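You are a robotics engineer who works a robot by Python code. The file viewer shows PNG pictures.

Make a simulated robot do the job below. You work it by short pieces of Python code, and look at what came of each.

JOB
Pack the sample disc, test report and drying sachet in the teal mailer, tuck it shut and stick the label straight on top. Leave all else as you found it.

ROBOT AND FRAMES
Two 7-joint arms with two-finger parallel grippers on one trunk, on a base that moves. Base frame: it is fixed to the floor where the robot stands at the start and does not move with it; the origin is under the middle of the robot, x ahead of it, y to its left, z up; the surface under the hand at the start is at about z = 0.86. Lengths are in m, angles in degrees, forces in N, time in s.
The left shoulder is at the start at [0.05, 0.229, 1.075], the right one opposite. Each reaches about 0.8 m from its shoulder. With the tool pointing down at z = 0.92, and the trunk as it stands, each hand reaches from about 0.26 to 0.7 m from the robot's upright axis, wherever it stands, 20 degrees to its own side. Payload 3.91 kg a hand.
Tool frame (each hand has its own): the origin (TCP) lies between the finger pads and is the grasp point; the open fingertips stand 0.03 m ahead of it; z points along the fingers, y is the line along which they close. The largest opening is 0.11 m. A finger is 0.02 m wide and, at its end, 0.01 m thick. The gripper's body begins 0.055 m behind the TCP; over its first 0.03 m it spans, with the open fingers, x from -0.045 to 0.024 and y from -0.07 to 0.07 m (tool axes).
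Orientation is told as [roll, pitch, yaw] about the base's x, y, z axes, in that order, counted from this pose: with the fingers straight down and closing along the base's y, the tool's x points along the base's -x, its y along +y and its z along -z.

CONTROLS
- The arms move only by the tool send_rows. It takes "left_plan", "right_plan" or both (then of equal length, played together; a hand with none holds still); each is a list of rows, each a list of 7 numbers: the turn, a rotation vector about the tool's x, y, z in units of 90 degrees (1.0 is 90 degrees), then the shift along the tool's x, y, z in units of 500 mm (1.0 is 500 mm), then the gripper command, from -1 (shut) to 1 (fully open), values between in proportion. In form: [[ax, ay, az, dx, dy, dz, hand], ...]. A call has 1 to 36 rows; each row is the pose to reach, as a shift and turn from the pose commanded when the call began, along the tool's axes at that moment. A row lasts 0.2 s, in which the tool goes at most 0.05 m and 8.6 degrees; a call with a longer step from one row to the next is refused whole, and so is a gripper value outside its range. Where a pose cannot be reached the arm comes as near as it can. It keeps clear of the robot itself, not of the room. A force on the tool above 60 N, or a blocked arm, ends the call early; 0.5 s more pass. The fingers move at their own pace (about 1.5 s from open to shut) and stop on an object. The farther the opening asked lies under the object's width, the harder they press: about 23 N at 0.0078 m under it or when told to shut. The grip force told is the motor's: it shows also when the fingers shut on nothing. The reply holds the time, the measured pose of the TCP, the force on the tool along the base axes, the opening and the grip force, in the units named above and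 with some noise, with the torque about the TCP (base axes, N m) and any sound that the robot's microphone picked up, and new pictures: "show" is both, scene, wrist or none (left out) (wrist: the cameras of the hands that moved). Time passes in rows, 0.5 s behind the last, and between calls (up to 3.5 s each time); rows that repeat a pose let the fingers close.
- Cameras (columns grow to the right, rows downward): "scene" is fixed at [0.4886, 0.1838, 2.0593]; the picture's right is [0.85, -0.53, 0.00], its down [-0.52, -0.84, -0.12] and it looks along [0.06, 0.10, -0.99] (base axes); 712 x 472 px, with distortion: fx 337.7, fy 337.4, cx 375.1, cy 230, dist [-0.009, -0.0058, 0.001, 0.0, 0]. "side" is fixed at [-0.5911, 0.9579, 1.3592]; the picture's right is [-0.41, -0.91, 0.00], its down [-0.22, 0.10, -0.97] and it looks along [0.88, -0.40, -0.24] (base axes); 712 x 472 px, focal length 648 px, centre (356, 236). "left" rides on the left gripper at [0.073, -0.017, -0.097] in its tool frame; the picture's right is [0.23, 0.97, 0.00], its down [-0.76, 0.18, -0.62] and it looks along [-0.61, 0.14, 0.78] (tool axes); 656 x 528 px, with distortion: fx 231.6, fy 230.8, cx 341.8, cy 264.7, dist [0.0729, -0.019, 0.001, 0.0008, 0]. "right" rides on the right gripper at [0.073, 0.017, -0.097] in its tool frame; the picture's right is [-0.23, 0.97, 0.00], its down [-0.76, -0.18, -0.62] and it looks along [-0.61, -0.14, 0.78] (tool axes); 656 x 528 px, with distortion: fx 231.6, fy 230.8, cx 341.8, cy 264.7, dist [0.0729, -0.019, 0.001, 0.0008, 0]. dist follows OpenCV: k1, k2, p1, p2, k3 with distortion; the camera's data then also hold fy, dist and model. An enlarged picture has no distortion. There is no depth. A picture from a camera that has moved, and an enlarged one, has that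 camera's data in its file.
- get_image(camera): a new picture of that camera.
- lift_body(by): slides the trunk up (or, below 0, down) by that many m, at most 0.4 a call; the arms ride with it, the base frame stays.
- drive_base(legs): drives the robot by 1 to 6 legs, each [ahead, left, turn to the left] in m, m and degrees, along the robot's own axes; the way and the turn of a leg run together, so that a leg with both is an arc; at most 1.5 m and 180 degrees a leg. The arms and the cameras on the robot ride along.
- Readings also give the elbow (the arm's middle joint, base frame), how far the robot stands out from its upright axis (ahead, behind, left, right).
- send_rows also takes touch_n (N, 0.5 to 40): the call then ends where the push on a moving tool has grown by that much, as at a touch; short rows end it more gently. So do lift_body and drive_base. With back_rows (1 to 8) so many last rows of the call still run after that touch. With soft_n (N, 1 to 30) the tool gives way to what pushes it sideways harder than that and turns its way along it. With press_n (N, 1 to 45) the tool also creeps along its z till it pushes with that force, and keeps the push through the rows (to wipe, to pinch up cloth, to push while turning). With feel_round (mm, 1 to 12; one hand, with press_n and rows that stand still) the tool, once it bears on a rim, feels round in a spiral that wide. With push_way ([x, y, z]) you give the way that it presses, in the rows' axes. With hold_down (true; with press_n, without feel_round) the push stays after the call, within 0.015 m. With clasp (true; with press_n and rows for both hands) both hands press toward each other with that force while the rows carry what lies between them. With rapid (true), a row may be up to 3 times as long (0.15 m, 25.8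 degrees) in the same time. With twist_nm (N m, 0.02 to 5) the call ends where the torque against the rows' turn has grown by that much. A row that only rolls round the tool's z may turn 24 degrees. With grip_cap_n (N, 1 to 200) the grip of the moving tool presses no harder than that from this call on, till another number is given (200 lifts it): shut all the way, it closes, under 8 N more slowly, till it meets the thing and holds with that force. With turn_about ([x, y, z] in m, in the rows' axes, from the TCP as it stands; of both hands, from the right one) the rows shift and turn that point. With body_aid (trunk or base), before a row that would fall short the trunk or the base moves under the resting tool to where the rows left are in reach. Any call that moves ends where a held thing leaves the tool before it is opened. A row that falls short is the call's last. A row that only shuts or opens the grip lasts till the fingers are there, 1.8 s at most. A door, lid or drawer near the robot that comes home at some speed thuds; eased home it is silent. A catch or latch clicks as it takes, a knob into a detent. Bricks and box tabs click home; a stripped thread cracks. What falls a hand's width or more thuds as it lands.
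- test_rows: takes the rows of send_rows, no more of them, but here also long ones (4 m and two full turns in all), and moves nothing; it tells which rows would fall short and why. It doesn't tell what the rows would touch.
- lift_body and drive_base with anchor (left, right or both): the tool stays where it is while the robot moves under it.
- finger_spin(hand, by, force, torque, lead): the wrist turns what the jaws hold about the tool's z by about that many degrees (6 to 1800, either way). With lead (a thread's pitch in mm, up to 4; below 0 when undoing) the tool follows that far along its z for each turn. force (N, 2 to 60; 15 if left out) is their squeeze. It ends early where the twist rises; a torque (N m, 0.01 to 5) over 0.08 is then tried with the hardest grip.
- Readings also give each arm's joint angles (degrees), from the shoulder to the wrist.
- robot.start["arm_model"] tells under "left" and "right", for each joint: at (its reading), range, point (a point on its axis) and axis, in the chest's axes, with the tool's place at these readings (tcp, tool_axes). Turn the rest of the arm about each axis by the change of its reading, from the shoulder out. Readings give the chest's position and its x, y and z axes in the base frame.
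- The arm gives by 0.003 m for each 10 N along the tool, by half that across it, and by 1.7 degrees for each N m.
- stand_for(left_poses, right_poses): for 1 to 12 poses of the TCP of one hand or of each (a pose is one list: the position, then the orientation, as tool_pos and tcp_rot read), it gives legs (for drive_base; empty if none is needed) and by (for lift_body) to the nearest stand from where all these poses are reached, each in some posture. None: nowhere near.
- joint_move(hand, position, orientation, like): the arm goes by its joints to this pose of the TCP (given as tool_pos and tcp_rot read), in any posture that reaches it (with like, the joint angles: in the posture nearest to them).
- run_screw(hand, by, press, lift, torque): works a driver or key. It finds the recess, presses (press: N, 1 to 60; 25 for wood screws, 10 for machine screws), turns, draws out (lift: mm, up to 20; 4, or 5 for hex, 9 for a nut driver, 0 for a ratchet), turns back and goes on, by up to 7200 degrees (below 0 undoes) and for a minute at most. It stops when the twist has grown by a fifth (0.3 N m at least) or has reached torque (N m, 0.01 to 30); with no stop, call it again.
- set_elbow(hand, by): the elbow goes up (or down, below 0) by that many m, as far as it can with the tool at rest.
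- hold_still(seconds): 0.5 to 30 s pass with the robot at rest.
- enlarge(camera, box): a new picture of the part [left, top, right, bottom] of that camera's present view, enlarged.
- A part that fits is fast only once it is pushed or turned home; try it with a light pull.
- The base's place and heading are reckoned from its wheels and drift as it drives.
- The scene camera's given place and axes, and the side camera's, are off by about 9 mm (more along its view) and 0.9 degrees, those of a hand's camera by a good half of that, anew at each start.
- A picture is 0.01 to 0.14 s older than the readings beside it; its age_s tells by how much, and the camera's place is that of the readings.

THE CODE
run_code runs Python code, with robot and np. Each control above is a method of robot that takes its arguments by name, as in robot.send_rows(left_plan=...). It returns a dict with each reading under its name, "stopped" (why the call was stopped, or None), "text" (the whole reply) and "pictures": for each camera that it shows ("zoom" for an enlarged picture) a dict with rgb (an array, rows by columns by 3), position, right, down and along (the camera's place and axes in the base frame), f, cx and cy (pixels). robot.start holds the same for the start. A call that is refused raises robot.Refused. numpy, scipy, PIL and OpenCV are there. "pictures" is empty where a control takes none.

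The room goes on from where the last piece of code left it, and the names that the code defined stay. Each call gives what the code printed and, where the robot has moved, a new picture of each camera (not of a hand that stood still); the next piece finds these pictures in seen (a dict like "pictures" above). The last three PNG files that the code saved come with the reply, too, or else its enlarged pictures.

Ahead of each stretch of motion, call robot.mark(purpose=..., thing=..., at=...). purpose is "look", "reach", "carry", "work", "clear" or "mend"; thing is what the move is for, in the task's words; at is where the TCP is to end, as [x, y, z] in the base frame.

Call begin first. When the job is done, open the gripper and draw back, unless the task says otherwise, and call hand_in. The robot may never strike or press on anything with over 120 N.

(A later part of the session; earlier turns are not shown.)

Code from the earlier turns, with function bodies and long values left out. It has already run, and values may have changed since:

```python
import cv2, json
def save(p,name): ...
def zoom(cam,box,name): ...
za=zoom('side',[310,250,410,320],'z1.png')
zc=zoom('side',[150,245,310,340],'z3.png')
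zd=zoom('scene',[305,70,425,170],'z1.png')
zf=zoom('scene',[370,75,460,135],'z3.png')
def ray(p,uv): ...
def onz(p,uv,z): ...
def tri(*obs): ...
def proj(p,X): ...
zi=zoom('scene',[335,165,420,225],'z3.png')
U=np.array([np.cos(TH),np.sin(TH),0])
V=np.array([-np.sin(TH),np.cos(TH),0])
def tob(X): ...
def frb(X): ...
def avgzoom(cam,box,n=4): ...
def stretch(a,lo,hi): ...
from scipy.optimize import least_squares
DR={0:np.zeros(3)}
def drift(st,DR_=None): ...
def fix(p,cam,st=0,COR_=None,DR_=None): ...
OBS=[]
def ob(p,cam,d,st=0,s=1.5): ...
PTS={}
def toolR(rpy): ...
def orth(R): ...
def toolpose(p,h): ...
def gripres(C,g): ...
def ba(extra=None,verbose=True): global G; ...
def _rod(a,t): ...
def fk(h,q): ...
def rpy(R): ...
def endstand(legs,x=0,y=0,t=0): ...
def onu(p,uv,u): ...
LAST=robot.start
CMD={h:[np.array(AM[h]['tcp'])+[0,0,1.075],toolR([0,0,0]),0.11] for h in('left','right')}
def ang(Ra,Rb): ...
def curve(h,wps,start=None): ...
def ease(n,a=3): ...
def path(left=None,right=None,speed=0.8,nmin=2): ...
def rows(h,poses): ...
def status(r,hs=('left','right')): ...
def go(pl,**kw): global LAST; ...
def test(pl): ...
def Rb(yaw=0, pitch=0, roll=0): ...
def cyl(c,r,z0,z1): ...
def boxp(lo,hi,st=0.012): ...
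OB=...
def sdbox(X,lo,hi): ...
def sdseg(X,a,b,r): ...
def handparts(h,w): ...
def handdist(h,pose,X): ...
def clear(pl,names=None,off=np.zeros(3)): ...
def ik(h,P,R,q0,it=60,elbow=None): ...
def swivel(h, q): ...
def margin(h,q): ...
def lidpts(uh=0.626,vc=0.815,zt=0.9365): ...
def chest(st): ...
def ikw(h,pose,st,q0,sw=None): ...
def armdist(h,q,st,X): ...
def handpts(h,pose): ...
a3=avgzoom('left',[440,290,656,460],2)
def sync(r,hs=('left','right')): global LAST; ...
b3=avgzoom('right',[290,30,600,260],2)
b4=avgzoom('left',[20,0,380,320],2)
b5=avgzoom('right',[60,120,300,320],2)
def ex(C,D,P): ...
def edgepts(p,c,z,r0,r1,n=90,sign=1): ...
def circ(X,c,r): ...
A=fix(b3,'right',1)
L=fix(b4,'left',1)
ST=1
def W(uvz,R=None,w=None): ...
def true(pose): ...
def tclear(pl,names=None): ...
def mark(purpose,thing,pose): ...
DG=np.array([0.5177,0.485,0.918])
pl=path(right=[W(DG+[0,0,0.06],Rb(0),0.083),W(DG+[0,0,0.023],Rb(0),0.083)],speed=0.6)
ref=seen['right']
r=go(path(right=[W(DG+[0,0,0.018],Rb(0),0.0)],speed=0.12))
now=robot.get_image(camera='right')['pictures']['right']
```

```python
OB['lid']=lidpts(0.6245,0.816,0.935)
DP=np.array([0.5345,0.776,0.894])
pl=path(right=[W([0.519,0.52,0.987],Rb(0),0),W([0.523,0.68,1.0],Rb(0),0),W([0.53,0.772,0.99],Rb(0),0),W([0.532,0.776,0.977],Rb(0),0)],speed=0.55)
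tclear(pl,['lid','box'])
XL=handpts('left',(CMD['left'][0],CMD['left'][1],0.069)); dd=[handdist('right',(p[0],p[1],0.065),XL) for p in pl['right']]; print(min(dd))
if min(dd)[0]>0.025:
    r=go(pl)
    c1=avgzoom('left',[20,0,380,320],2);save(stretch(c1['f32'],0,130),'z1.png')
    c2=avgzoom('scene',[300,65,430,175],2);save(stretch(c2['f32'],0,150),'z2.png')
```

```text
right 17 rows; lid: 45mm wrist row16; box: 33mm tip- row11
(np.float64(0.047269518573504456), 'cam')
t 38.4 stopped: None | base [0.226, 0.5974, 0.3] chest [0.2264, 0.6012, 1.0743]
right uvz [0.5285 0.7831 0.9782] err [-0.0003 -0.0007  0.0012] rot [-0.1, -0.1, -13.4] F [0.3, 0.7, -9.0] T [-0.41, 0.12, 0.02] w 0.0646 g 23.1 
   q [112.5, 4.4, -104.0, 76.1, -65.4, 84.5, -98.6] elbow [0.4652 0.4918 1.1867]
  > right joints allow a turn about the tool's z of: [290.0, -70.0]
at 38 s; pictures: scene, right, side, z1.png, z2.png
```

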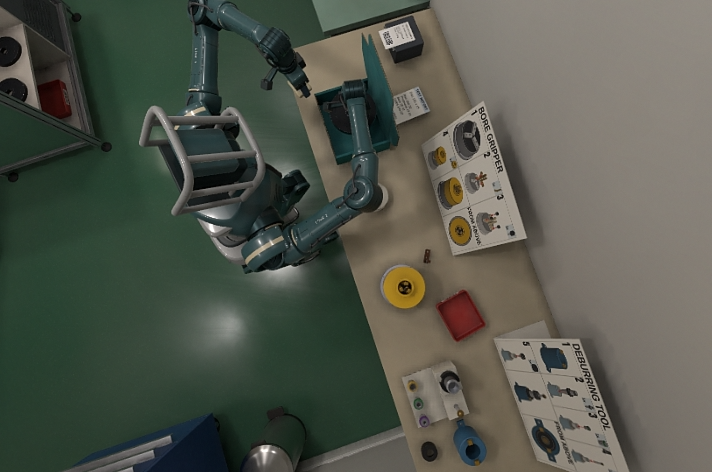

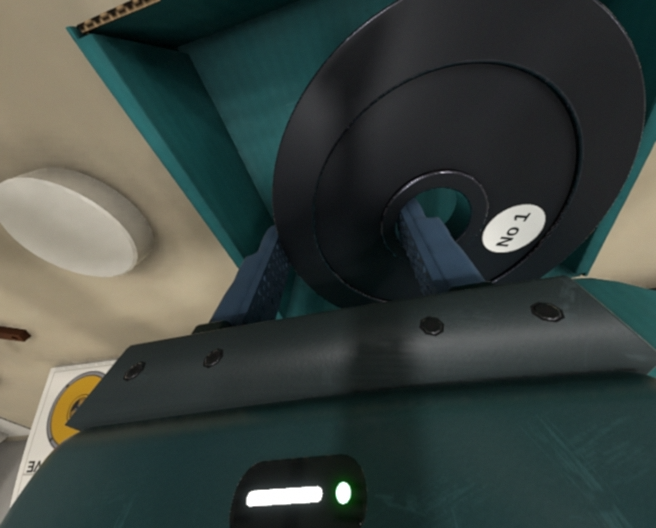

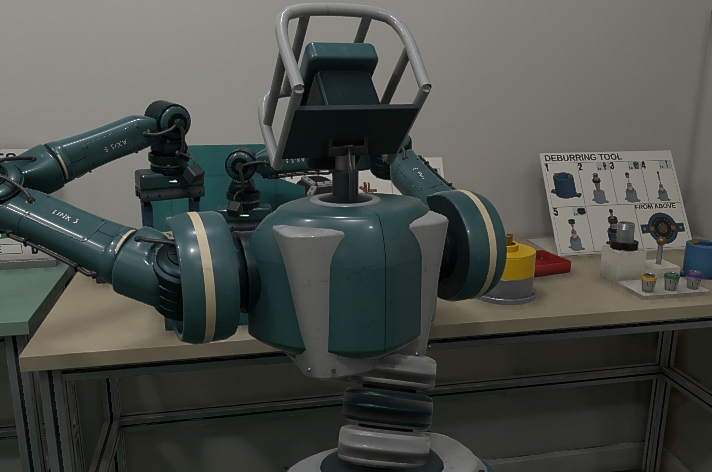

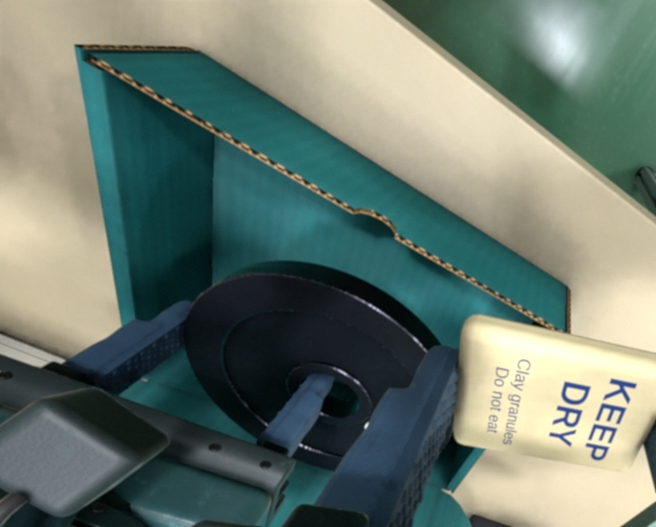

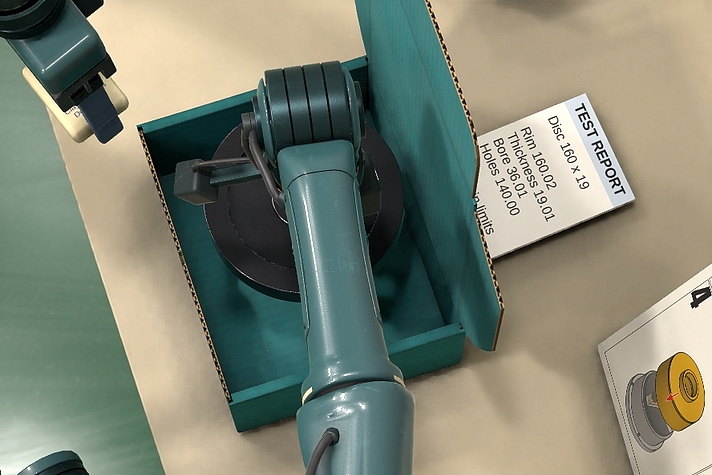

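```python
A=fix(seen['right'],'right',1)
e1=tob(onz(A,(66,27),0.935))-tob(PTS['FRt']);e2=tob(onz(A,(588,275),0.935))-tob(PTS['BLt']);print(e1,e2)
print('disc back edge',tob(onz(fix(c2,'scene'),(402,170),0.966)))
if np.abs(e1).max()<0.005:
    r=go(path(right=[W(DP+[0,0,0.008],Rb(0),0)],speed=0.3))
    r=go({'right':[W(DP+[0,0,dz],Rb(0),0) for dz in np.arange(0.006,-0.008,-0.002)]},touch_n=7)
```

```text
[-0.0012 -0.0015  0.0002] [ 0.0032  0.0021 -0.0006]
disc back edge [0.6137 0.8217 0.966 ]
t 40.3 stopped: None | base [0.226, 0.5973, 0.3] chest [0.2264, 0.6011, 1.074]
right uvz [0.5313 0.7848 0.9021] err [0.0003 0.0009 0.0001] rot [-0.2, -0.1, -13.4] F [0.6, 0.8, -8.7] T [-0.42, 0.12, 0.01] w 0.0646 g 22.9 
   q [106.3, 4.0, -109.1, 78.2, -70.1, 76.7, -97.1] elbow [0.4769 0.493  1.1548]
  > right joints allow a turn about the tool's z of: [290.0, -70.0]
t 42.4 stopped: stopped in row 7 (right hand): the force on the tool changed by as much as was asked; the commanded pose now lies on the row's line, as far along as the tool got | base [0.226, 0.5974, 0.3] chest [0.2263, 0.6011, 1.074]
right uvz [0.5314 0.7832 0.8927] err [0. 0. 0.] rot [0.1, 0.0, -13.2] F [0.0, -0.3, -7.5] T [-0.29, 0.11, 0.0] w 0.0646 g 23.1 
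   q [105.4, 4.2, -109.4, 78.5, -70.8, 75.8, -97.0] elbow [0.4764 0.4958 1.1513]
  > right joints allow a turn about the tool's z of: [290.0, -70.0]
  > stopped in row 7 (right hand): the force on the tool changed by as much as was asked; the commanded pose now lies on the row's line, as far along as the tool got
at 42 s; pictures: scene, right, side
```

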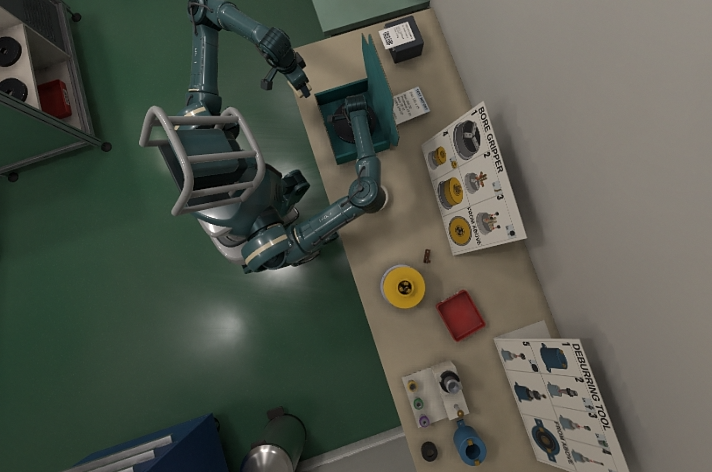

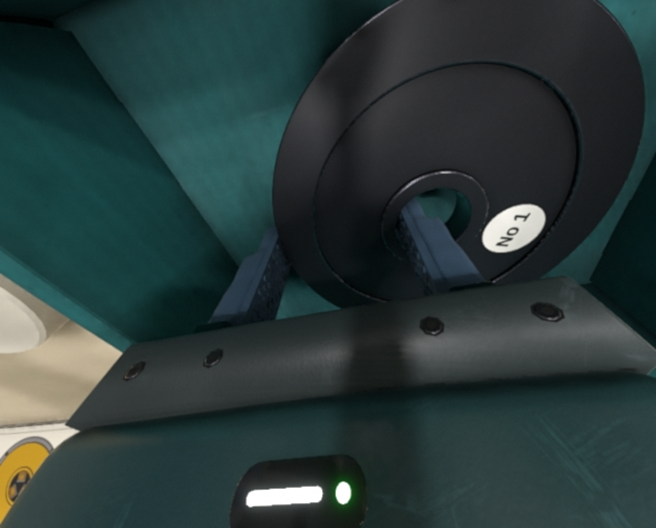

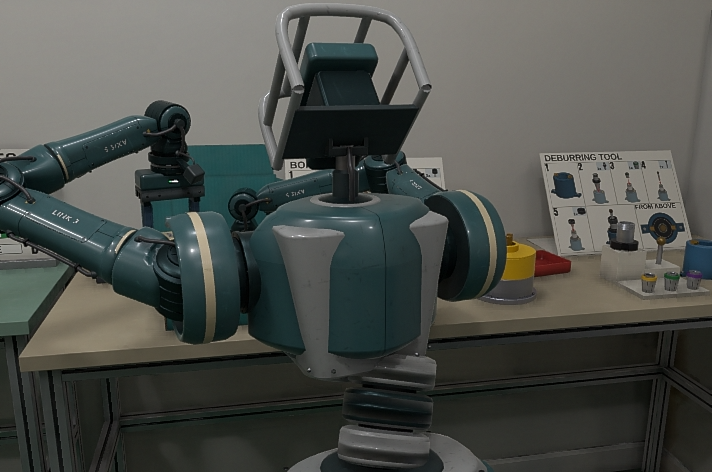

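```python
def stance(r=None):
    r=r or LAST;Rd,t=drift(ST);c=tob(Rd@np.array(r['chest position'])+t);x=Rd@np.array(r['chest axes'][0])
    return (c[0],c[1],np.degrees(np.arctan2(x@V,x@U)),c[2])
def armclear(h,ps,st,sw,names,q=None):
    q=np.array(LAST[h+'_joint angles'] if q is None else q,float);best={n:(999,) for n in names};mm=999;em=0
    for i,p in enumerate(ps):
        q,e=ikw(h,true(p),st,q,sw);mm=min(mm,margin(h,q));em=max(em,e)
        for n in names: best[n]=min(best[n],(*armdist(h,q,st,frb(OB[n])),i))
    print(h,'sw',sw,'margin',round(mm),'err',round(em,4),{k:v for k,v in best.items() if v[0]<90},q.round());return q
print(stance(),swivel('right',LAST['right_joint angles']))
P,R,_=CMD['right']
mark('clear','sample disc',W([0.53,0.776,0.99]))
r=go({'right':[(P,R,0.08)]})
pl=path(right=[(P+[0,0,0.035],R,0.08),W([0.531,0.774,0.985],Rb(0),0.08),W([0.53,0.64,1.025],Rb(0),0.1),W([0.585,0.51,1.03],Rb(2),0.11),W([0.70,0.505,1.03],Rb(4.7),0.11)],speed=0.8)
tclear(pl);test(pl)
for sw in(0,25): q=armclear('right',pl['right'],stance(),sw,['lid','poster','yellow'])
p2_=[W([u,v,z],Rb(4.7),0.11) for u,v,z in[(0.70,0.505,1.03),(0.74,0.55,1.03),(0.757,0.62,1.03),(0.757,0.7,1.02),(0.757,0.78,1.0),(0.757,0.83,0.96),(0.757,0.83,0.895)]]
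for st in[(0.175,0.56,64,1.075),(0.175,0.53,66,1.075),(0.175,0.6,60,1.075)]:
    print(st)
    for sw in(-10,10,30): armclear('right',p2_,st,sw,['lid','poster','yellow'],q=[60,70,-50,110,-70,95,-110])
```

```text
(np.float64(0.08336664513807127), np.float64(0.6318282795753041), np.float64(13.521374986400735), np.float64(1.0739999999999998)) 23.652782483061703
t 43.5 stopped: None | base [0.226, 0.5974, 0.3] chest [0.2263, 0.6008, 1.0737]
right uvz [0.5307 0.7847 0.8933] err [-0.0003  0.0016  0.0006] rot [0.1, 0.0, -13.2] F [-0.6, -0.1, 2.4] T [-0.08, 0.02, 0.0] w 0.0795 g 0.6 
   q [105.3, 4.0, -109.3, 78.3, -70.8, 75.8, -97.0] elbow [0.477  0.4941 1.1536]
  > right joints allow a turn about the tool's z of: [290.0, -70.0]
right 18 rows; poster: 72mm tip- row17; lid: 42mm wrist row1; box: 11mm root- row0
every row is in reach
right sw 0 margin 12 err 0.0 {'lid': (48, 'fore', 0)} [ 106.   35.  -91.   63.  -82.  103. -142.]
right sw 25 margin 22 err 0.0 {'lid': (48, 'fore', 0)} [ 121.   31. -121.   63.  -61.   91. -147.]
(0.175, 0.56, 64, 1.075)
right sw -10 margin 5 err 0.0 {'lid': (60, 'elbow', 5), 'poster': (41, 'elbow', 6), 'yellow': (66, 'elbow', 0)} [  78.   61.  -71.   84.  -97.   98. -100.]
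right sw 10 margin -8 err 0.0 {'lid': (61, 'elbow', 6), 'poster': (65, 'elbow', 6)} [ -74.  119.   69.   84.  -82.   84. -100.]
right sw 30 margin 2 err 0.0 {'lid': (60, 'elbow', 6)} [ -55.  127.   38.   84.  -66.   71. -104.]
(0.175, 0.53, 66, 1.075)
right sw -10 margin 5 err 0.0 {'lid': (59, 'elbow', 5), 'poster': (42, 'elbow', 6), 'yellow': (72, 'upper', 0)} [  79.   59.  -72.   79.  -97.   97. -100.]
right sw 10 margin -10 err 0.0 {'lid': (60, 'elbow', 6), 'poster': (65, 'elbow', 6)} [ -76.  121.   71.   79.  -82.   84. -100.]
right sw 30 margin 3 err 0.0 {'lid': (59, 'elbow', 6)} [ -58.  128.   40.   79.  -66.   72. -104.]
(0.175, 0.6, 60, 1.075)
right sw -10 margin 5 err 0.0 {'lid': (54, 'upper', 5), 'poster': (42, 'elbow', 6), 'yellow': (63, 'elbow', 0)} [  77.   62.  -71.   87.  -96.   98. -100.]
right sw 10 margin -8 err 0.0 {'lid': (58, 'elbow', 6), 'poster': (67, 'elbow', 6)} [ -74.  118.   69.   87.  -82.   84. -101.]
right sw 30 margin 2 err 0.0 {'lid': (59, 'elbow', 6)} [ -53.  127.   37.   87.  -67.   70. -104.]
at 44 s; pictures: scene, right, side
```

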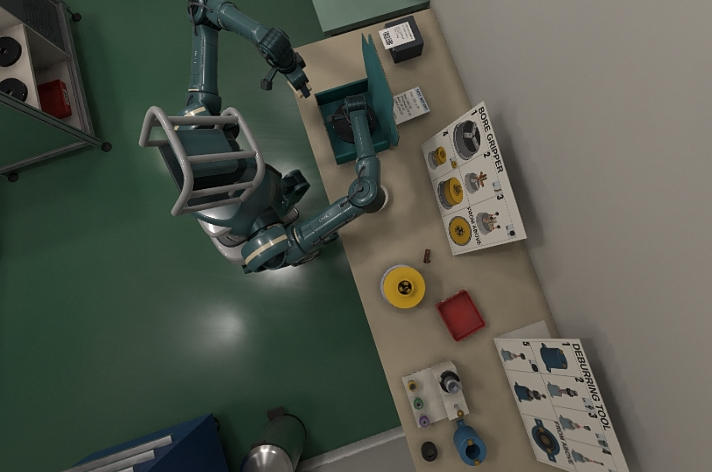

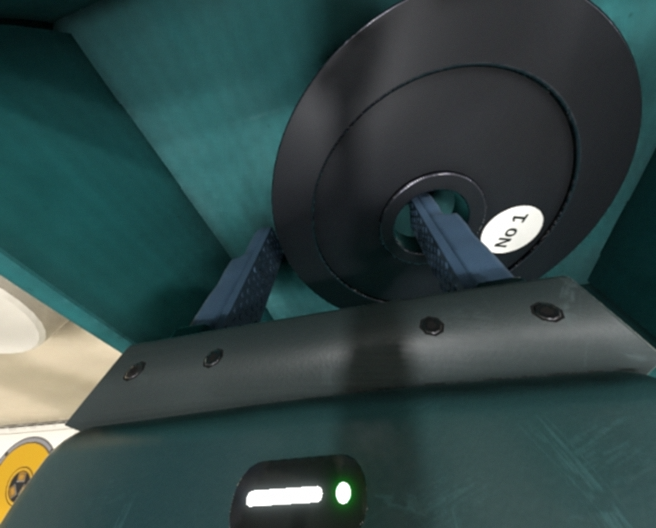

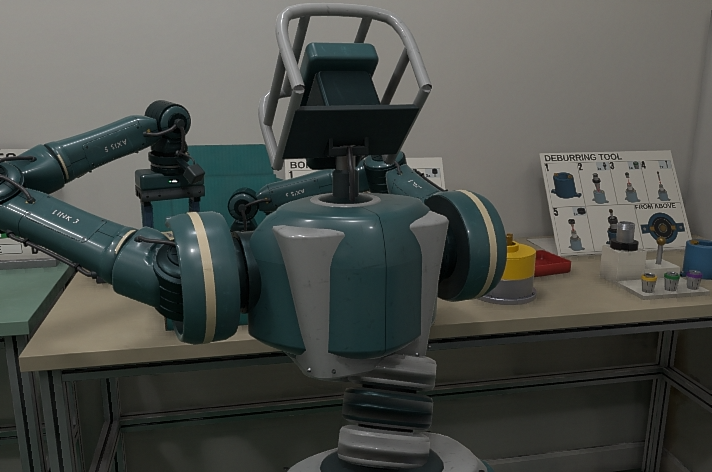

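```python
P,R,_=CMD['right']
pl=path(right=[(P+[0,0,0.035],R,0.08),W([0.531,0.774,0.985],Rb(0),0.08),W([0.53,0.64,1.02],Rb(0),0.1),W([0.6,0.515,1.02],Rb(2),0.11),W([0.73,0.545,1.02],Rb(4.7),0.11)],speed=0.8)
tclear(pl);test(pl)
for sw in(0,25): q=armclear('right',pl['right'],stance(),sw,['lid','poster','yellow'])
p2_=[W([u,v,z],Rb(4.7),0.11) for u,v,z in[(0.73,0.545,1.02),(0.757,0.62,1.03),(0.757,0.7,1.02),(0.757,0.78,1.0),(0.757,0.83,0.96),(0.757,0.83,0.895)]]
tclear({'right':p2_})
for st in[(0.2,0.51,52,1.075),(0.2,0.53,52,1.075),(0.195,0.52,55,1.075)]:
    print(st)
    for sw in(-10,5,25): armclear('right',p2_,st,sw,['lid','poster','yellow'],q=[110,70,-100,100,-70,95,-130])
    armclear('left',[CMD['left']],st,0,['lid'])
```

```text
right 19 rows; poster: 44mm tip- row18; lid: 42mm wrist row0; box: 11mm root- row0
every row is in reach
right sw 0 margin 12 err 0.0 {'lid': (48, 'fore', 0)} [ 104.   24.  -90.   47.  -84.  103. -147.]
right sw 25 margin 22 err 0.0 {'lid': (48, 'fore', 0)} [ 114.   22. -117.   47.  -62.   93. -150.]
right 6 rows; poster: 30mm tip- row2; lid: 24mm cam row3; box: 60mm cam row5
(0.2, 0.51, 52, 1.075)
right sw -10 margin 5 err 0.0 {'lid': (45, 'elbow', 4), 'poster': (54, 'elbow', 5), 'yellow': (89, 'upper', 0)} [  85.   31.  -78.   61.  -98.   96. -103.]
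right sw 5 margin -7 err 0.0 {'lid': (49, 'elbow', 5), 'poster': (67, 'elbow', 5)} [  94.   31.  -96.   61.  -85.   88. -103.]
right sw 25 margin -28 err 0.0 {'lid': (44, 'elbow', 5)} [ 105.   28. -119.   61.  -68.   78. -105.]
left sw 0 margin 13 err 0.0 {} [ 111.   31.  -80.   99.  -73.  102. -141.]
(0.2, 0.53, 52, 1.075)
right sw -10 margin 5 err 0.0 {'lid': (52, 'elbow', 4), 'poster': (48, 'elbow', 5)} [  84.   35.  -78.   67.  -98.   97. -102.]
right sw 5 margin -20 err 0.0 {'lid': (55, 'elbow', 5), 'poster': (62, 'elbow', 5)} [  94.   36.  -96.   67.  -85.   88. -101.]
right sw 25 margin -35 err 0.0 {'lid': (51, 'elbow', 5), 'poster': (89, 'elbow', 5)} [ 107.   32. -120.   67.  -68.   77. -104.]
left sw 0 margin 13 err 0.0 {} [ 110.   30.  -79.  101.  -72.  102. -137.]
(0.195, 0.52, 55, 1.075)
right sw -10 margin -8 err 0.0 {'lid': (53, 'elbow', 4), 'poster': (48, 'elbow', 5)} [  84.   38.  -77.   68.  -98.   97. -101.]
right sw 5 margin -32 err 0.0 {'lid': (56, 'elbow', 5), 'poster': (62, 'elbow', 5)} [  95.   39.  -97.   68.  -85.   88. -101.]
right sw 25 margin -41 err 0.0 {'lid': (51, 'elbow', 5), 'poster': (89, 'elbow', 5)} [ 108.   35. -121.   68.  -68.   77. -104.]
left sw 0 margin 13 err 0.0 {} [ 110.   26.  -79.   96.  -73.  102. -141.]
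at 44 s; pictures: scene, side
```

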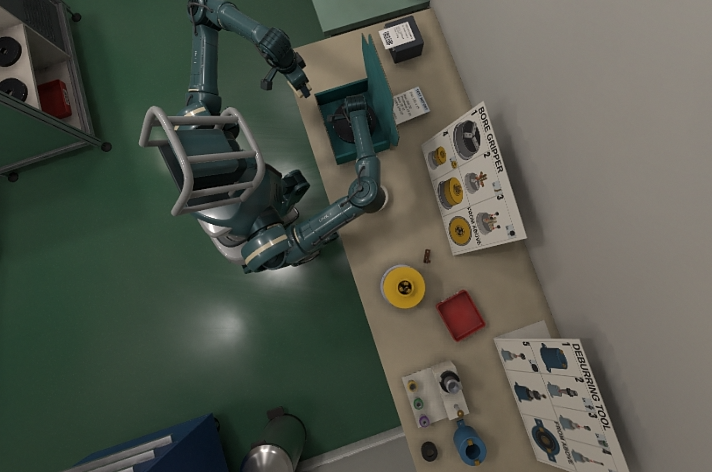

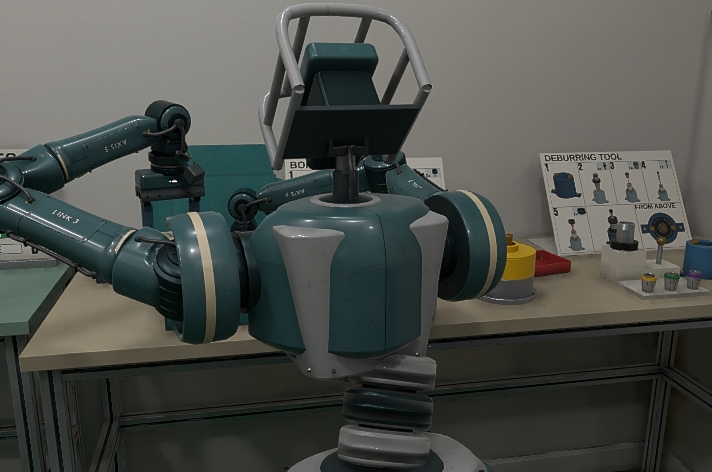

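```python
pl=path(right=[(P+[0,0,0.035],R,0.08),W([0.531,0.774,0.985],Rb(0),0.08),W([0.53,0.64,1.02],Rb(0),0.1),W([0.6,0.515,1.02],Rb(2),0.11),W([0.735,0.555,1.02],Rb(4.7),0.11)],speed=0.8)
tclear(pl)
mark('reach','test report',W([0.757,0.83,0.897]))
r=go(pl); print(swivel('right',r['right_joint angles']))
d1=avgzoom('right',[400,0,656,260],2);save(d1,'z1.png')
d2=avgzoom('scene',[300,65,450,175],2);save(stretch(d2['f32'],0,150),'z2.png')
```

```text
right 19 rows; poster: 41mm tip- row18; lid: 42mm wrist row1; box: 11mm root- row0
t 47.7 stopped: None | base [0.226, 0.5973, 0.3] chest [0.226, 0.6006, 1.0731]
right uvz [0.7321 0.5661 1.0204] err [-0.0002  0.0023  0.0004] rot [-0.3, 0.0, -8.4] F [-0.2, -0.3, 1.5] T [0.0, 0.0, -0.01] w 0.1087 g 0.0 
   q [108.9, 20.0, -104.9, 43.1, -72.2, 97.6, -149.3] elbow [0.4822 0.4125 1.1664]
  > right joints allow a turn about the tool's z of: [330.0, -20.0]
14.112396557821741
at 48 s; pictures: scene, right, side, z1.png, z2.png
```

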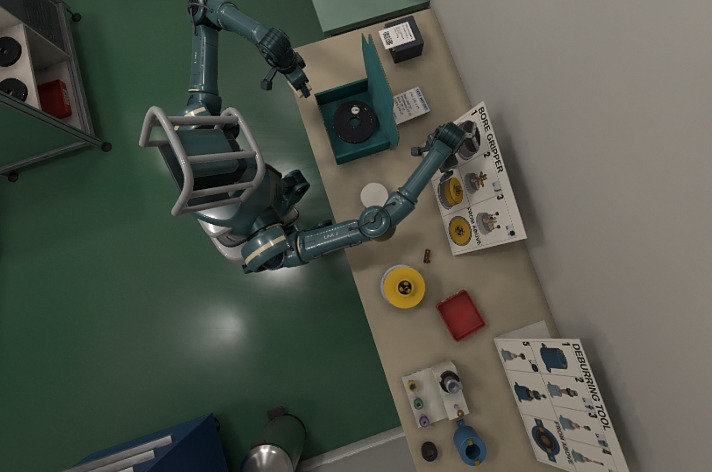

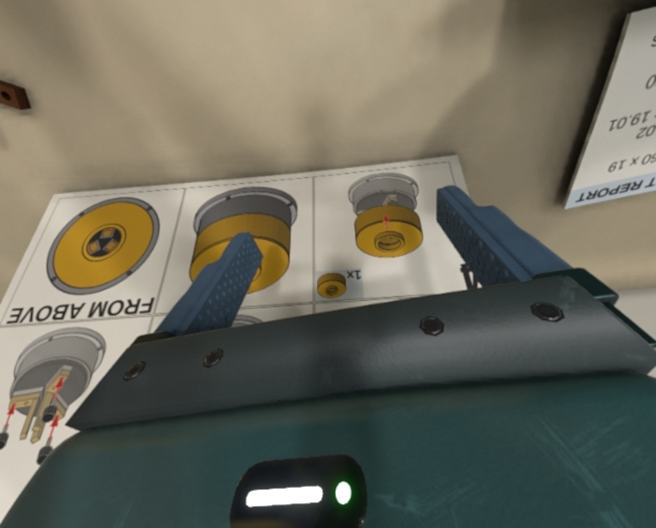

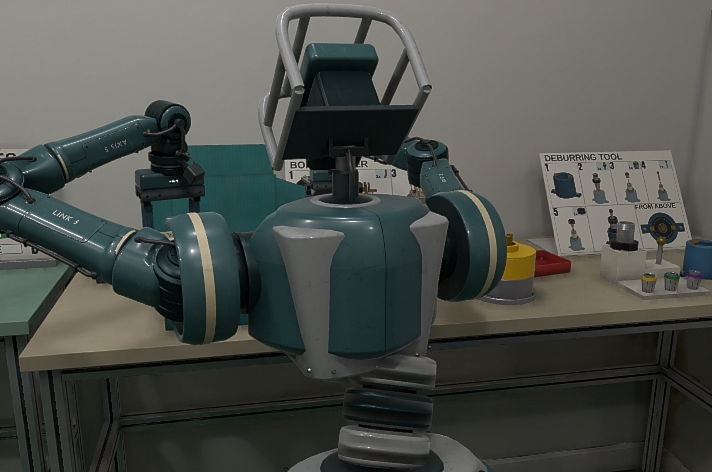

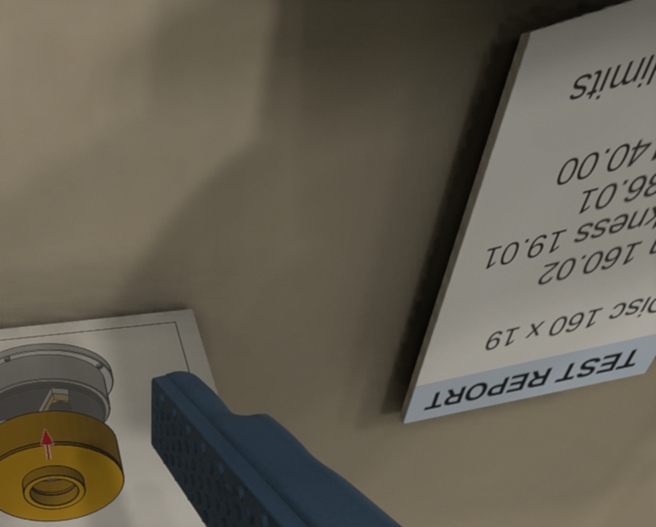

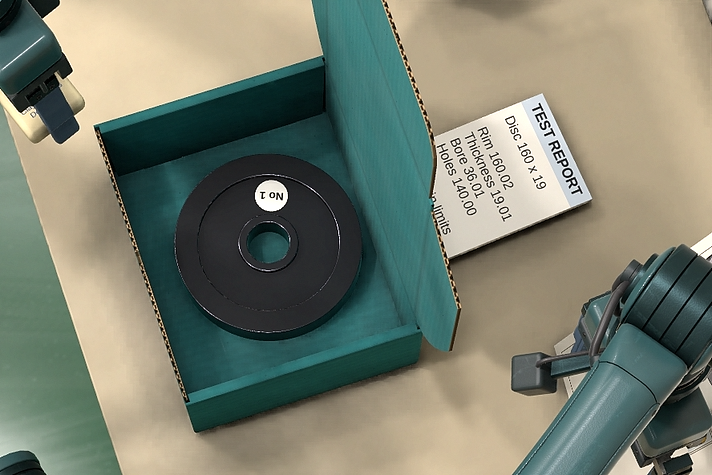

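```python
ob(d1,'right',{'repBR':(409,423),'repBL':(645,373),'postBL2':(191,308)},st=1);ob(zf,'scene',{'repBR':(473,285),'repBL':(382,92)});ob(zd,'scene',{'postBL2':(621,356)})
ba(ex,False)
for k in('repBR','repBL','postBL2','postBL'): print(k,tob(PTS[k]))
zr=PTS['repBR'][2];print(tob(onz(fix(d1,'right',1),(529,33),zr)),'disc',tob(onz(fix(d2,'scene'),(268,242),0.882)))
def leg_to(tgt):
    u,v,hd,_=stance();dth=tgt[2]-hd;a=np.radians(hd+dth/2);D=np.array([tgt[0]-u,tgt[1]-v])
    k=1/np.sinc(np.radians(dth/2)/np.pi)
    return [float(k*(np.cos(a)*D[0]+np.sin(a)*D[1])),float(k*(-np.sin(a)*D[0]+np.cos(a)*D[1])),float(dth)]
lg=leg_to((0.198,0.52,51));print(lg)
keep={h:list(CMD[h]) for h in CMD}
r=robot.drive_base(legs=[lg],anchor='both');sync(r)
print(stance(),swivel('right',r['right_joint angles']),[CMD[h][0]-keep[h][0] for h in CMD])
d3=avgzoom('right',[400,0,656,260],2);save(d3,'z1.png')
d4=avgzoom('left',[20,0,380,320],2);save(stretch(d4['f32'],0,130),'z2.png')
```

```text
repBR [0.8114 0.7791 0.8793]
repBL [0.8031 0.8856 0.8745]
postBL2 [0.7481 0.6758 0.8446]
postBL [0.7198 0.2493 0.864 ]
[0.6665 0.7611 0.8793] disc [0.534  0.8244 0.882 ]
[0.038376128745373564, -0.1582424156196216, 37.47570373847772]
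t 55.1 stopped: stopped in leg 1: the robot was blocked (the scanner: something stands in the base's way); the commanded pose is now the measured one | base [0.2886, 0.4859, 30.6] chest [0.2895, 0.4885, 1.0743]
left uvz [0.3838 0.9171 1.0792] err [-0.0001  0.0004  0.0004] rot [-0.1, -5.7, 6.8] F [0.8, -0.4, 0.0] T [-0.01, -0.04, 0.0] w 0.0685 g 12.4 
   q [111.7, 35.9, -80.5, 103.2, -71.3, 102.8, -132.5] elbow [0.1064 1.0321 1.1752]
right uvz [0.7324 0.5643 1.0205] err [ 0.0004  0.0001 -0.0003] rot [0.1, -0.3, -8.3] F [-0.7, 0.8, 0.2] T [0.03, -0.01, -0.01] w 0.1087 g 0.1 
   q [126.6, 68.1, -110.6, 100.3, -74.8, 100.8, -110.1] elbow [0.6363 0.2878 1.1528]
  > stops so far: 1
  > stopped in leg 1: the robot was blocked (the scanner: something stands in the base's way); the commanded pose is now the measured one
(np.float64(0.17039893873519266), np.float64(0.5365192298910895), np.float64(43.47268930720908), np.float64(1.0743)) 0.8477580141270351 [array([ 0.0017,  0.0002, -0.0006]), array([-0.0008,  0.0004,  0.0008])]
at 55 s; pictures: scene, side, z1.png, z2.png
```

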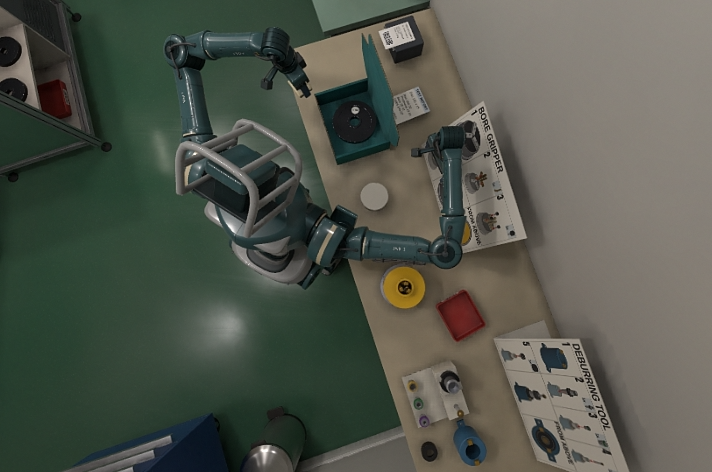

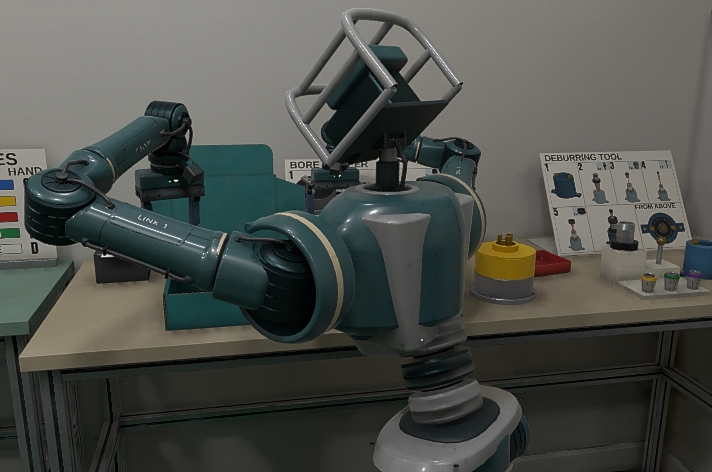

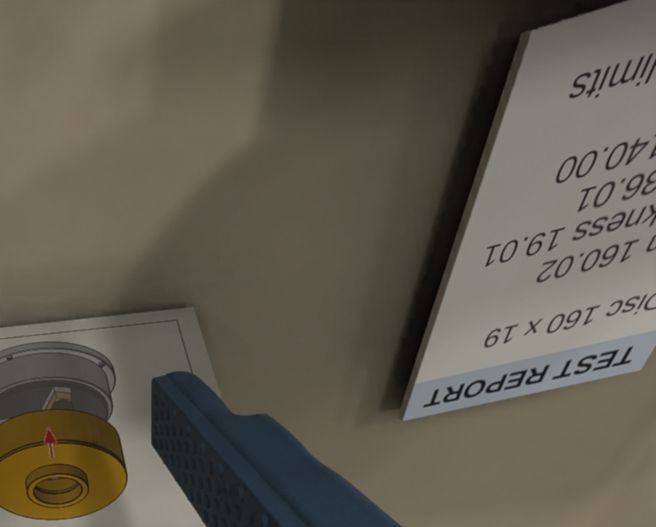

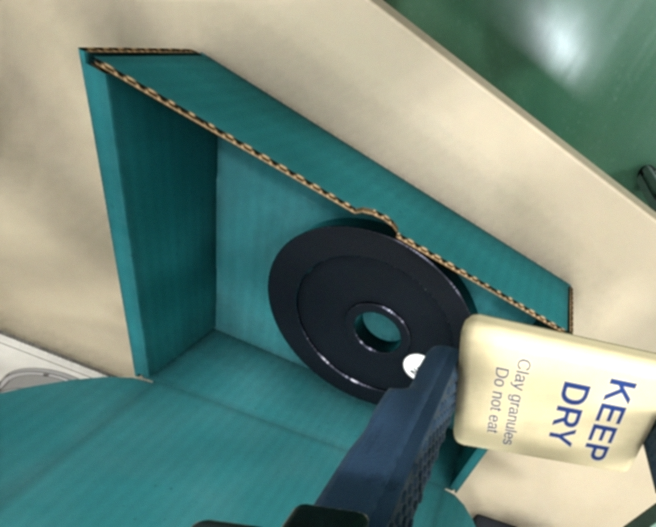

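```python
ST=2;DR[2]=DR[1].copy()
ob(d3,'right',{'repBR':(407,421),'repBL':(642,371),'postBL2':(193,307)},st=2)
ob(d4,'left',{'FRt':(80,48),'FRb':(199,52),'BRt':(136,377),'FLb':(572,287),'BLt':(455,492),'inBR':(216,330)},st=2)
ba(ex,False);print(DR,stance())
for pitch,ug in((0,0.757),(-8,0.76)):
  for st in[stance()]+[(0.15,v,hd,1.075) for v in(0.57,0.61,0.65) for hd in(55,62,70)]:
    o=[]
    for sw in(-10,5,25):
        q,e=ikw('right',(frb([ug,0.826,0.897]),Rb(4.7,pitch)),st,[94,35,-96,67,-85,88,-101],sw)
        o.append((sw,round(margin('right',q)),armdist('right',q,st,frb(OB['lid']))[0],armdist('right',q,st,frb(OB['poster']))[0]))
    print(pitch,np.round(st,2),round(e,4),o)
e1=avgzoom('side',[320,280,600,472],2);save(stretch(e1['f32'],0,130),'z1.png')
```

```text
{0: array([0., 0., 0.]), 1: array([ 0.0013, -0.0082, -0.0048]), 2: array([ 0.001 , -0.0094, -0.0099])} (np.float64(0.16890739272277414), np.float64(0.5368930958582686), np.float64(43.21247036943757), np.float64(1.0743))
0 [ 0.17  0.54 43.21  1.07] 0.0 [(-10, 20, 3, 91), (5, 26, 4, 97), (25, 31, 0, 108)]
0 [ 0.15  0.57 55.    1.08] 0.0 [(-10, 18, 31, 67), (5, 27, 32, 82), (25, 22, 31, 101)]
0 [ 0.15  0.57 62.    1.08] 0.0 [(-10, 18, 42, 58), (5, 27, 43, 74), (25, 13, 42, 98)]
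0 [ 0.15  0.57 70.    1.08] 0.0 [(-10, 17, 48, 52), (5, 27, 49, 70), (25, -5, 49, 97)]
0 [ 0.15  0.61 55.    1.08] 0.0 [(-10, 18, 35, 63), (5, 27, 36, 79), (25, 17, 36, 101)]
0 [ 0.15  0.61 62.    1.08] 0.0 [(-10, 17, 43, 56), (5, 27, 44, 74), (25, 5, 45, 99)]
0 [ 0.15  0.61 70.    1.08] 0.0 [(-10, 17, 45, 53), (5, 24, 46, 72), (25, -20, 49, 99)]
0 [ 0.15  0.65 55.    1.08] 0.0 [(-10, 17, 35, 62), (5, 27, 36, 80), (25, 11, 38, 103)]
0 [ 0.15  0.65 62.    1.08] 0.0 [(-10, 17, 40, 58), (5, 28, 40, 77), (25, -6, 44, 102)]
0 [ 0.15  0.65 70.    1.08] 0.0 [(-10, 23, 38, 68), (5, 23, 38, 69), (25, 23, 38, 69)]
-8 [ 0.17  0.54 43.21  1.07] 0.0 [(-10, 17, -15, 88), (5, 21, -15, 92), (25, 26, -19, 98)]
-8 [ 0.15  0.57 55.    1.08] 0.0 [(-10, 16, 30, 62), (5, 23, 31, 72), (25, 24, 27, 87)]
-8 [ 0.15  0.57 62.    1.08] 0.0 [(-10, 15, 43, 51), (5, 24, 44, 66), (25, 16, 42, 84)]
-8 [ 0.15  0.57 70.    1.08] 0.0 [(-10, 15, 48, 45), (5, 25, 50, 61), (25, -1, 49, 82)]
-8 [ 0.15  0.61 55.    1.08] 0.0 [(-10, 15, 36, 56), (5, 24, 37, 69), (25, 19, 35, 87)]
-8 [ 0.15  0.61 62.    1.08] 0.0 [(-10, 15, 45, 49), (5, 24, 46, 65), (25, 8, 45, 84)]
-8 [ 0.15  0.61 70.    1.08] 0.0 [(-10, 15, 39, 45), (5, 25, 40, 63), (25, -15, 41, 84)]
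-8 [ 0.15  0.65 55.    1.08] 0.0 [(-10, 15, 37, 54), (5, 24, 38, 69), (25, 13, 38, 88)]
-8 [ 0.15  0.65 62.    1.08] 0.0 [(-10, 14, 36, 49), (5, 25, 38, 67), (25, -2, 39, 87)]
-8 [ 0.15  0.65 70.    1.08] 0.0 [(-10, 14, 28, 48), (5, -4, 30, 67), (25, -34, 34, 88)]
at 55 s; pictures: z1.png
```

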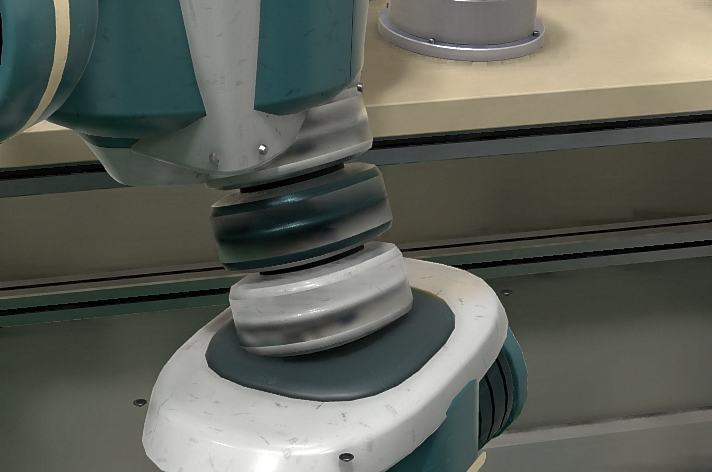

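```python
pl=path(right=[W([0.757,0.61,1.03],Rb(4.7),0.11),W([0.759,0.70,1.02],Rb(4.7),0.11)],speed=0.6)
tclear(pl);test(pl)
for sw in(-5,20): armclear('right',pl['right'],stance(),sw,['lid','poster']);armclear('right',pl['right'][-1:],(0.15,0.575,60,1.075),sw,['lid','poster'])
armclear('left',[CMD['left']],(0.15,0.575,60,1.075),0,['lid'])
r=go(pl)
if not r['stopped']:
    lg=leg_to((0.15,0.575,60));print(lg)
    r=robot.drive_base(legs=[lg],anchor='both');sync(r);print(stance(),swivel('right',r['right_joint angles']))
    d5=avgzoom('right',[330,0,656,280],2);save(d5,'z1.png')
    d6=avgzoom('left',[20,0,380,320],2);save(stretch(d6['f32'],0,130),'z2.png')
```

```text
right 8 rows; poster: 29mm tip- row7; lid: 26mm cam row6
every row is in reach
right sw -5 margin 9 err 0.0 {} [ 103.   42.  -86.   73.  -84.  105. -109.]
right sw -5 margin 10 err 0.0 {} [ 128.   76. -111.   92.  -80.  105. -109.]
right sw 20 margin 3 err 0.0 {'lid': (88, 'fore', 7)} [ 122.   39. -118.   73.  -65.   91. -113.]
right sw 20 margin -14 err 0.0 {'lid': (87, 'fore', 0)} [ 162.   62. -161.   92.  -64.   88. -114.]
left sw 0 margin 12 err 0.0 {} [ 108.    8.  -76.   87.  -77.  103. -138.]
t 57.2 stopped: None | base [0.2886, 0.4859, 30.6] chest [0.2887, 0.4874, 1.0729]
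right uvz [0.7576 0.7117 1.0194] err [ 0.0008  0.0003 -0.0006] rot [0.1, -0.3, -8.3] F [-1.2, 0.5, 0.3] T [-0.04, 0.0, -0.02] w 0.1087 g 0.0 
   q [116.7, 40.9, -109.2, 73.5, -70.9, 94.5, -111.4] elbow [0.6549 0.4291 1.1773]
  > right joints allow a turn about the tool's z of: [290.0, -60.0]
  > stops so far: 1
[0.01950629321706553, 0.03898156690981702, 16.78752963056243]
t 60.5 stopped: None | base [0.2812, 0.5311, 47.2] chest [0.2787, 0.5298, 1.0734]
left uvz [0.3828 0.9158 1.0793] err [-0.0002 -0.0001 -0.0004] rot [-0.1, -5.7, 6.6] F [0.2, 0.5, 0.1] T [0.02, -0.01, 0.01] w 0.0685 g 12.8 
   q [111.5, 9.1, -80.1, 87.2, -72.7, 99.2, -138.8] elbow [0.089  0.9995 1.192 ]
right uvz [0.7558 0.7124 1.0194] err [-0.0003  0.0001 -0.0005] rot [0.1, -0.4, -7.9] F [-0.2, 0.4, 0.2] T [0.0, -0.01, 0.01] w 0.1087 g 0.1 
   q [128.1, 75.8, -111.2, 92.2, -80.6, 105.3, -108.9] elbow [0.6726 0.4343 1.1255]
  > stops so far: 1
(np.float64(0.14920310861773473), np.float64(0.5747622282474308), np.float64(60.11590918822011), np.float64(1.0734)) -5.121433636818569
at 60 s; pictures: scene, right, side, z1.png, z2.png
```

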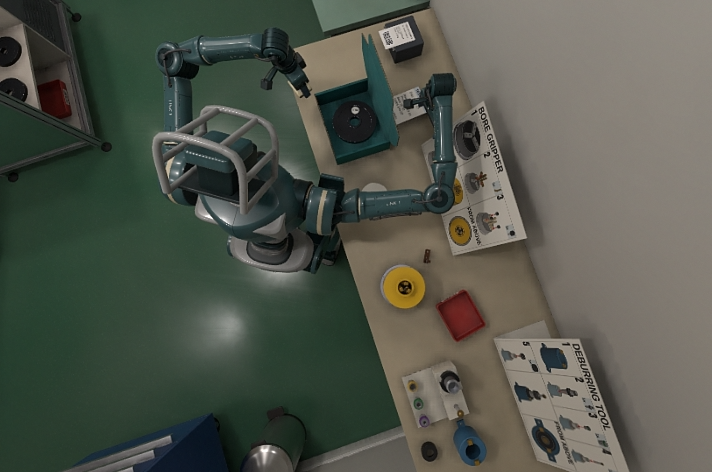

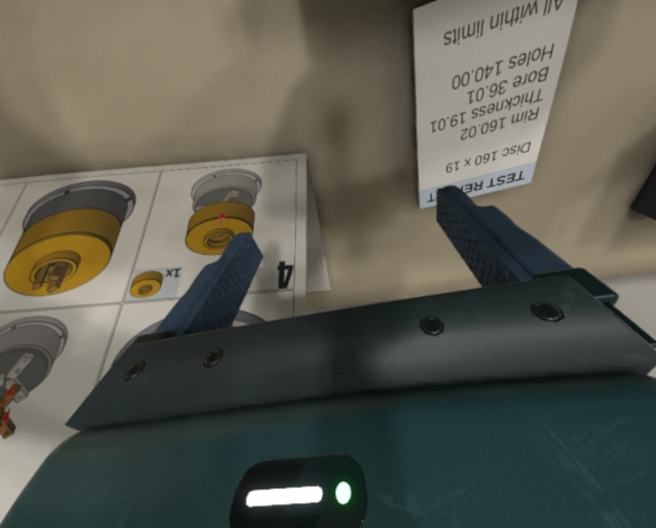

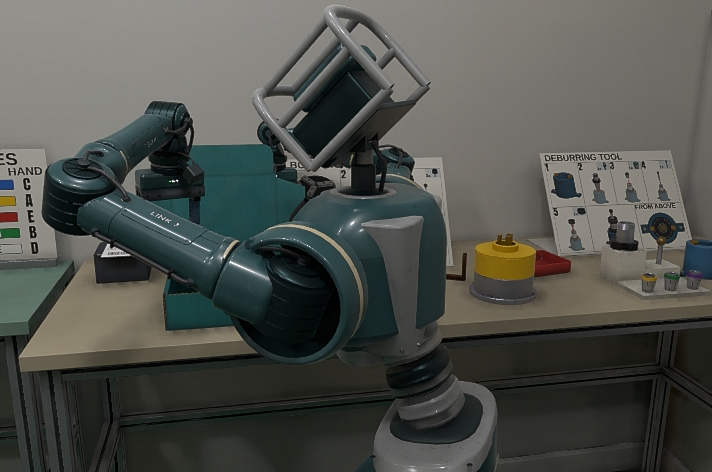

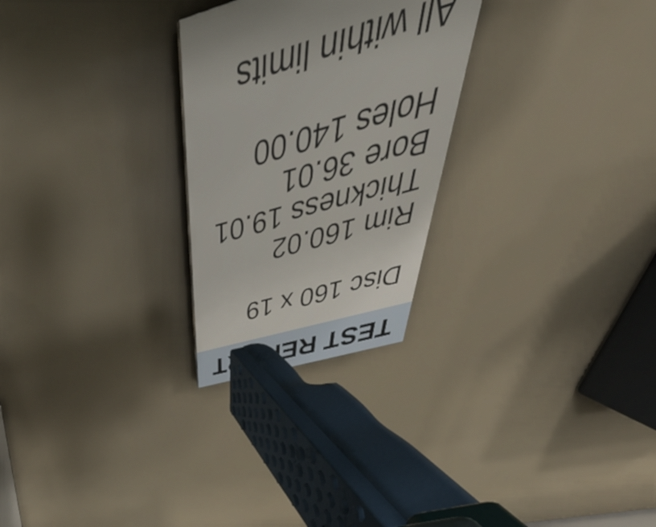

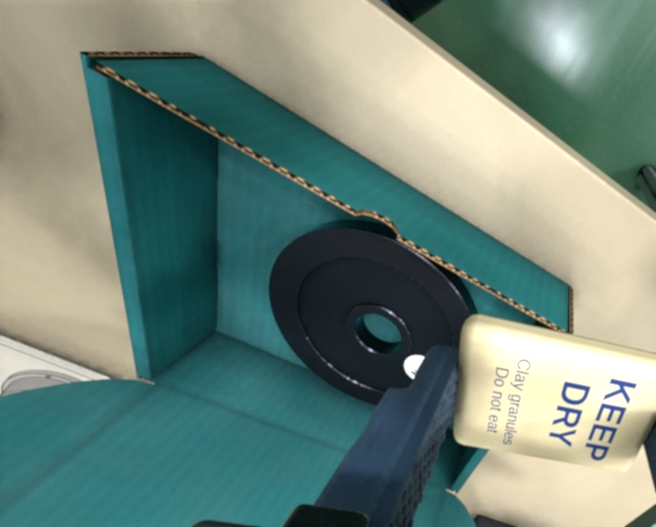

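```python
ST=3;DR[3]=DR[2].copy()
OBS[:]=[o for o in OBS if o[0]!='postBL2']
ob(d5,'right',{'repBR':(200,388),'repBL':(404,341),'repFR':(181,20)},st=3)
ob(d3,'right',{'repFR':(529,32)},st=2);ob(d1,'right',{'repFR':(529,33)},st=1)
ob(d6,'left',{'FRt':(81,52),'FRb':(202,56),'BRt':(138,379),'FLb':(572,286),'BLt':(456,493),'inBR':(217,332)},st=3)
ba(ex,False);print(DR)
a,b,c=[tob(PTS[k]) for k in('repBR','repBL','repFR')];print(a,b,c,np.linalg.norm(a-b),np.linalg.norm(a-c))
yw=np.degrees(np.arctan2(*(a-c)[1::-1]));print(yw,np.degrees(np.arctan2(*(b-a)[1::-1]))-90)
ctr=(b+c)/2;RG=ctr+0.024*(a-c)/np.linalg.norm(a-c);print(ctr,RG)
pl=path(right=[W([0.759,0.79,0.99],Rb(yw),0.11),W([RG[0],RG[1],0.945],Rb(yw),0.11),W([RG[0],RG[1],0.918],Rb(yw),0.11)],speed=0.55)
pl['right']=[(P,R,0.104 if i<2 else 0.11) for i,(P,R,w) in enumerate(pl['right'])]
tclear(pl);test(pl)
for sw in(-10,20): armclear('right',pl['right'],stance(),sw,['lid','poster'])
```

```text
{0: array([0., 0., 0.]), 1: array([ 0.0011, -0.0078, -0.0049]), 2: array([ 0.0012, -0.0094, -0.0098]), 3: array([ 0.001 , -0.0089, -0.0126])}
[0.812  0.7803 0.8785] [0.8031 0.8865 0.875 ] [0.6654 0.7664 0.8733] 0.1066637757414068 0.14735739553854385
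5.40497643189817 4.772604348295189
[0.7343 0.8264 0.8742] [0.7582 0.8287 0.875 ]
right 10 rows; poster: 30mm tip- row0; lid: 25mm cam row0; box: 80mm cam row9
every row is in reach
right sw -10 margin 6 err 0.0 {'lid': (37, 'elbow', 6), 'poster': (67, 'elbow', 9)} [  85.   57.  -75.   76.  -95.   99. -107.]
right sw 20 margin -12 err 0.0 {'lid': (41, 'elbow', 9)} [ 116.   53. -125.   76.  -72.   81. -109.]
at 60 s; pictures: scene, side
```

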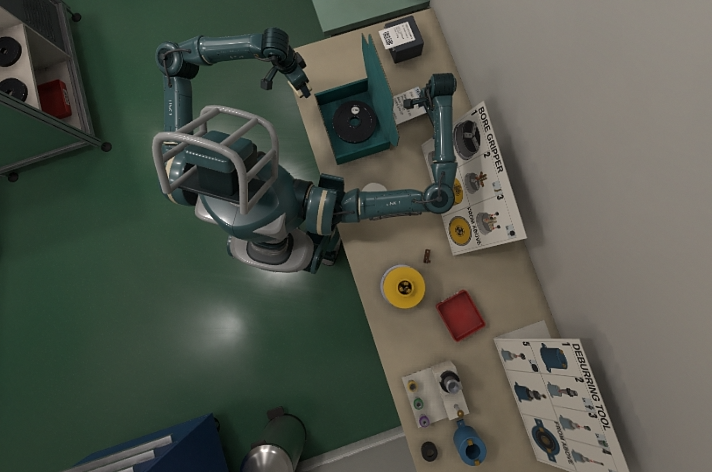

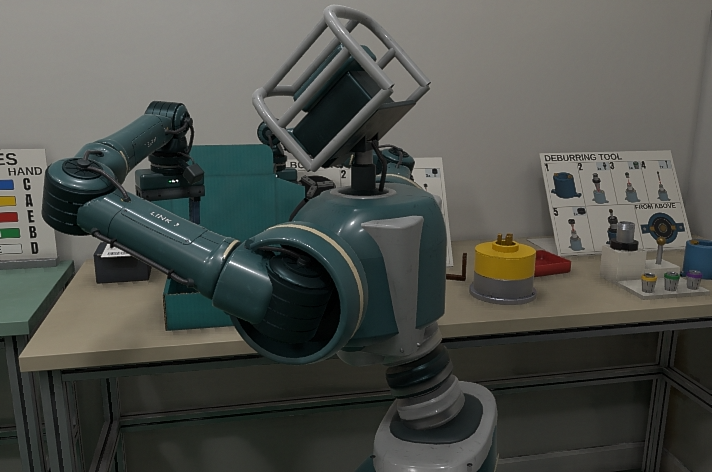

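```python
r=go(pl);print(swivel('right',r['right_joint angles']))
d7=avgzoom('right',[150,0,530,305],3);save(stretch(d7['f32'],0,190),'z1.png')
d8=avgzoom('scene',[370,70,460,140],2);save(stretch(d8['f32'],0,170),'z2.png')
```

```text
t 62.7 stopped: None | base [0.2812, 0.5311, 47.2] chest [0.2789, 0.5298, 1.0734]
right uvz [0.7543 0.8389 0.9175] err [-0.0008 -0.001  -0.0005] rot [0.0, -0.2, -7.2] F [-0.2, 0.0, 0.6] T [0.03, 0.04, 0.01] w 0.1098 g 0.1 
   q [109.3, 55.8, -114.0, 76.6, -77.9, 84.9, -107.3] elbow [0.6782 0.553  1.1289]
  > right joints allow a turn about the tool's z of: [280.0, -60.0]
  > stops so far: 1
12.713002345119278
at 63 s; pictures: scene, right, side, z1.png, z2.png
```

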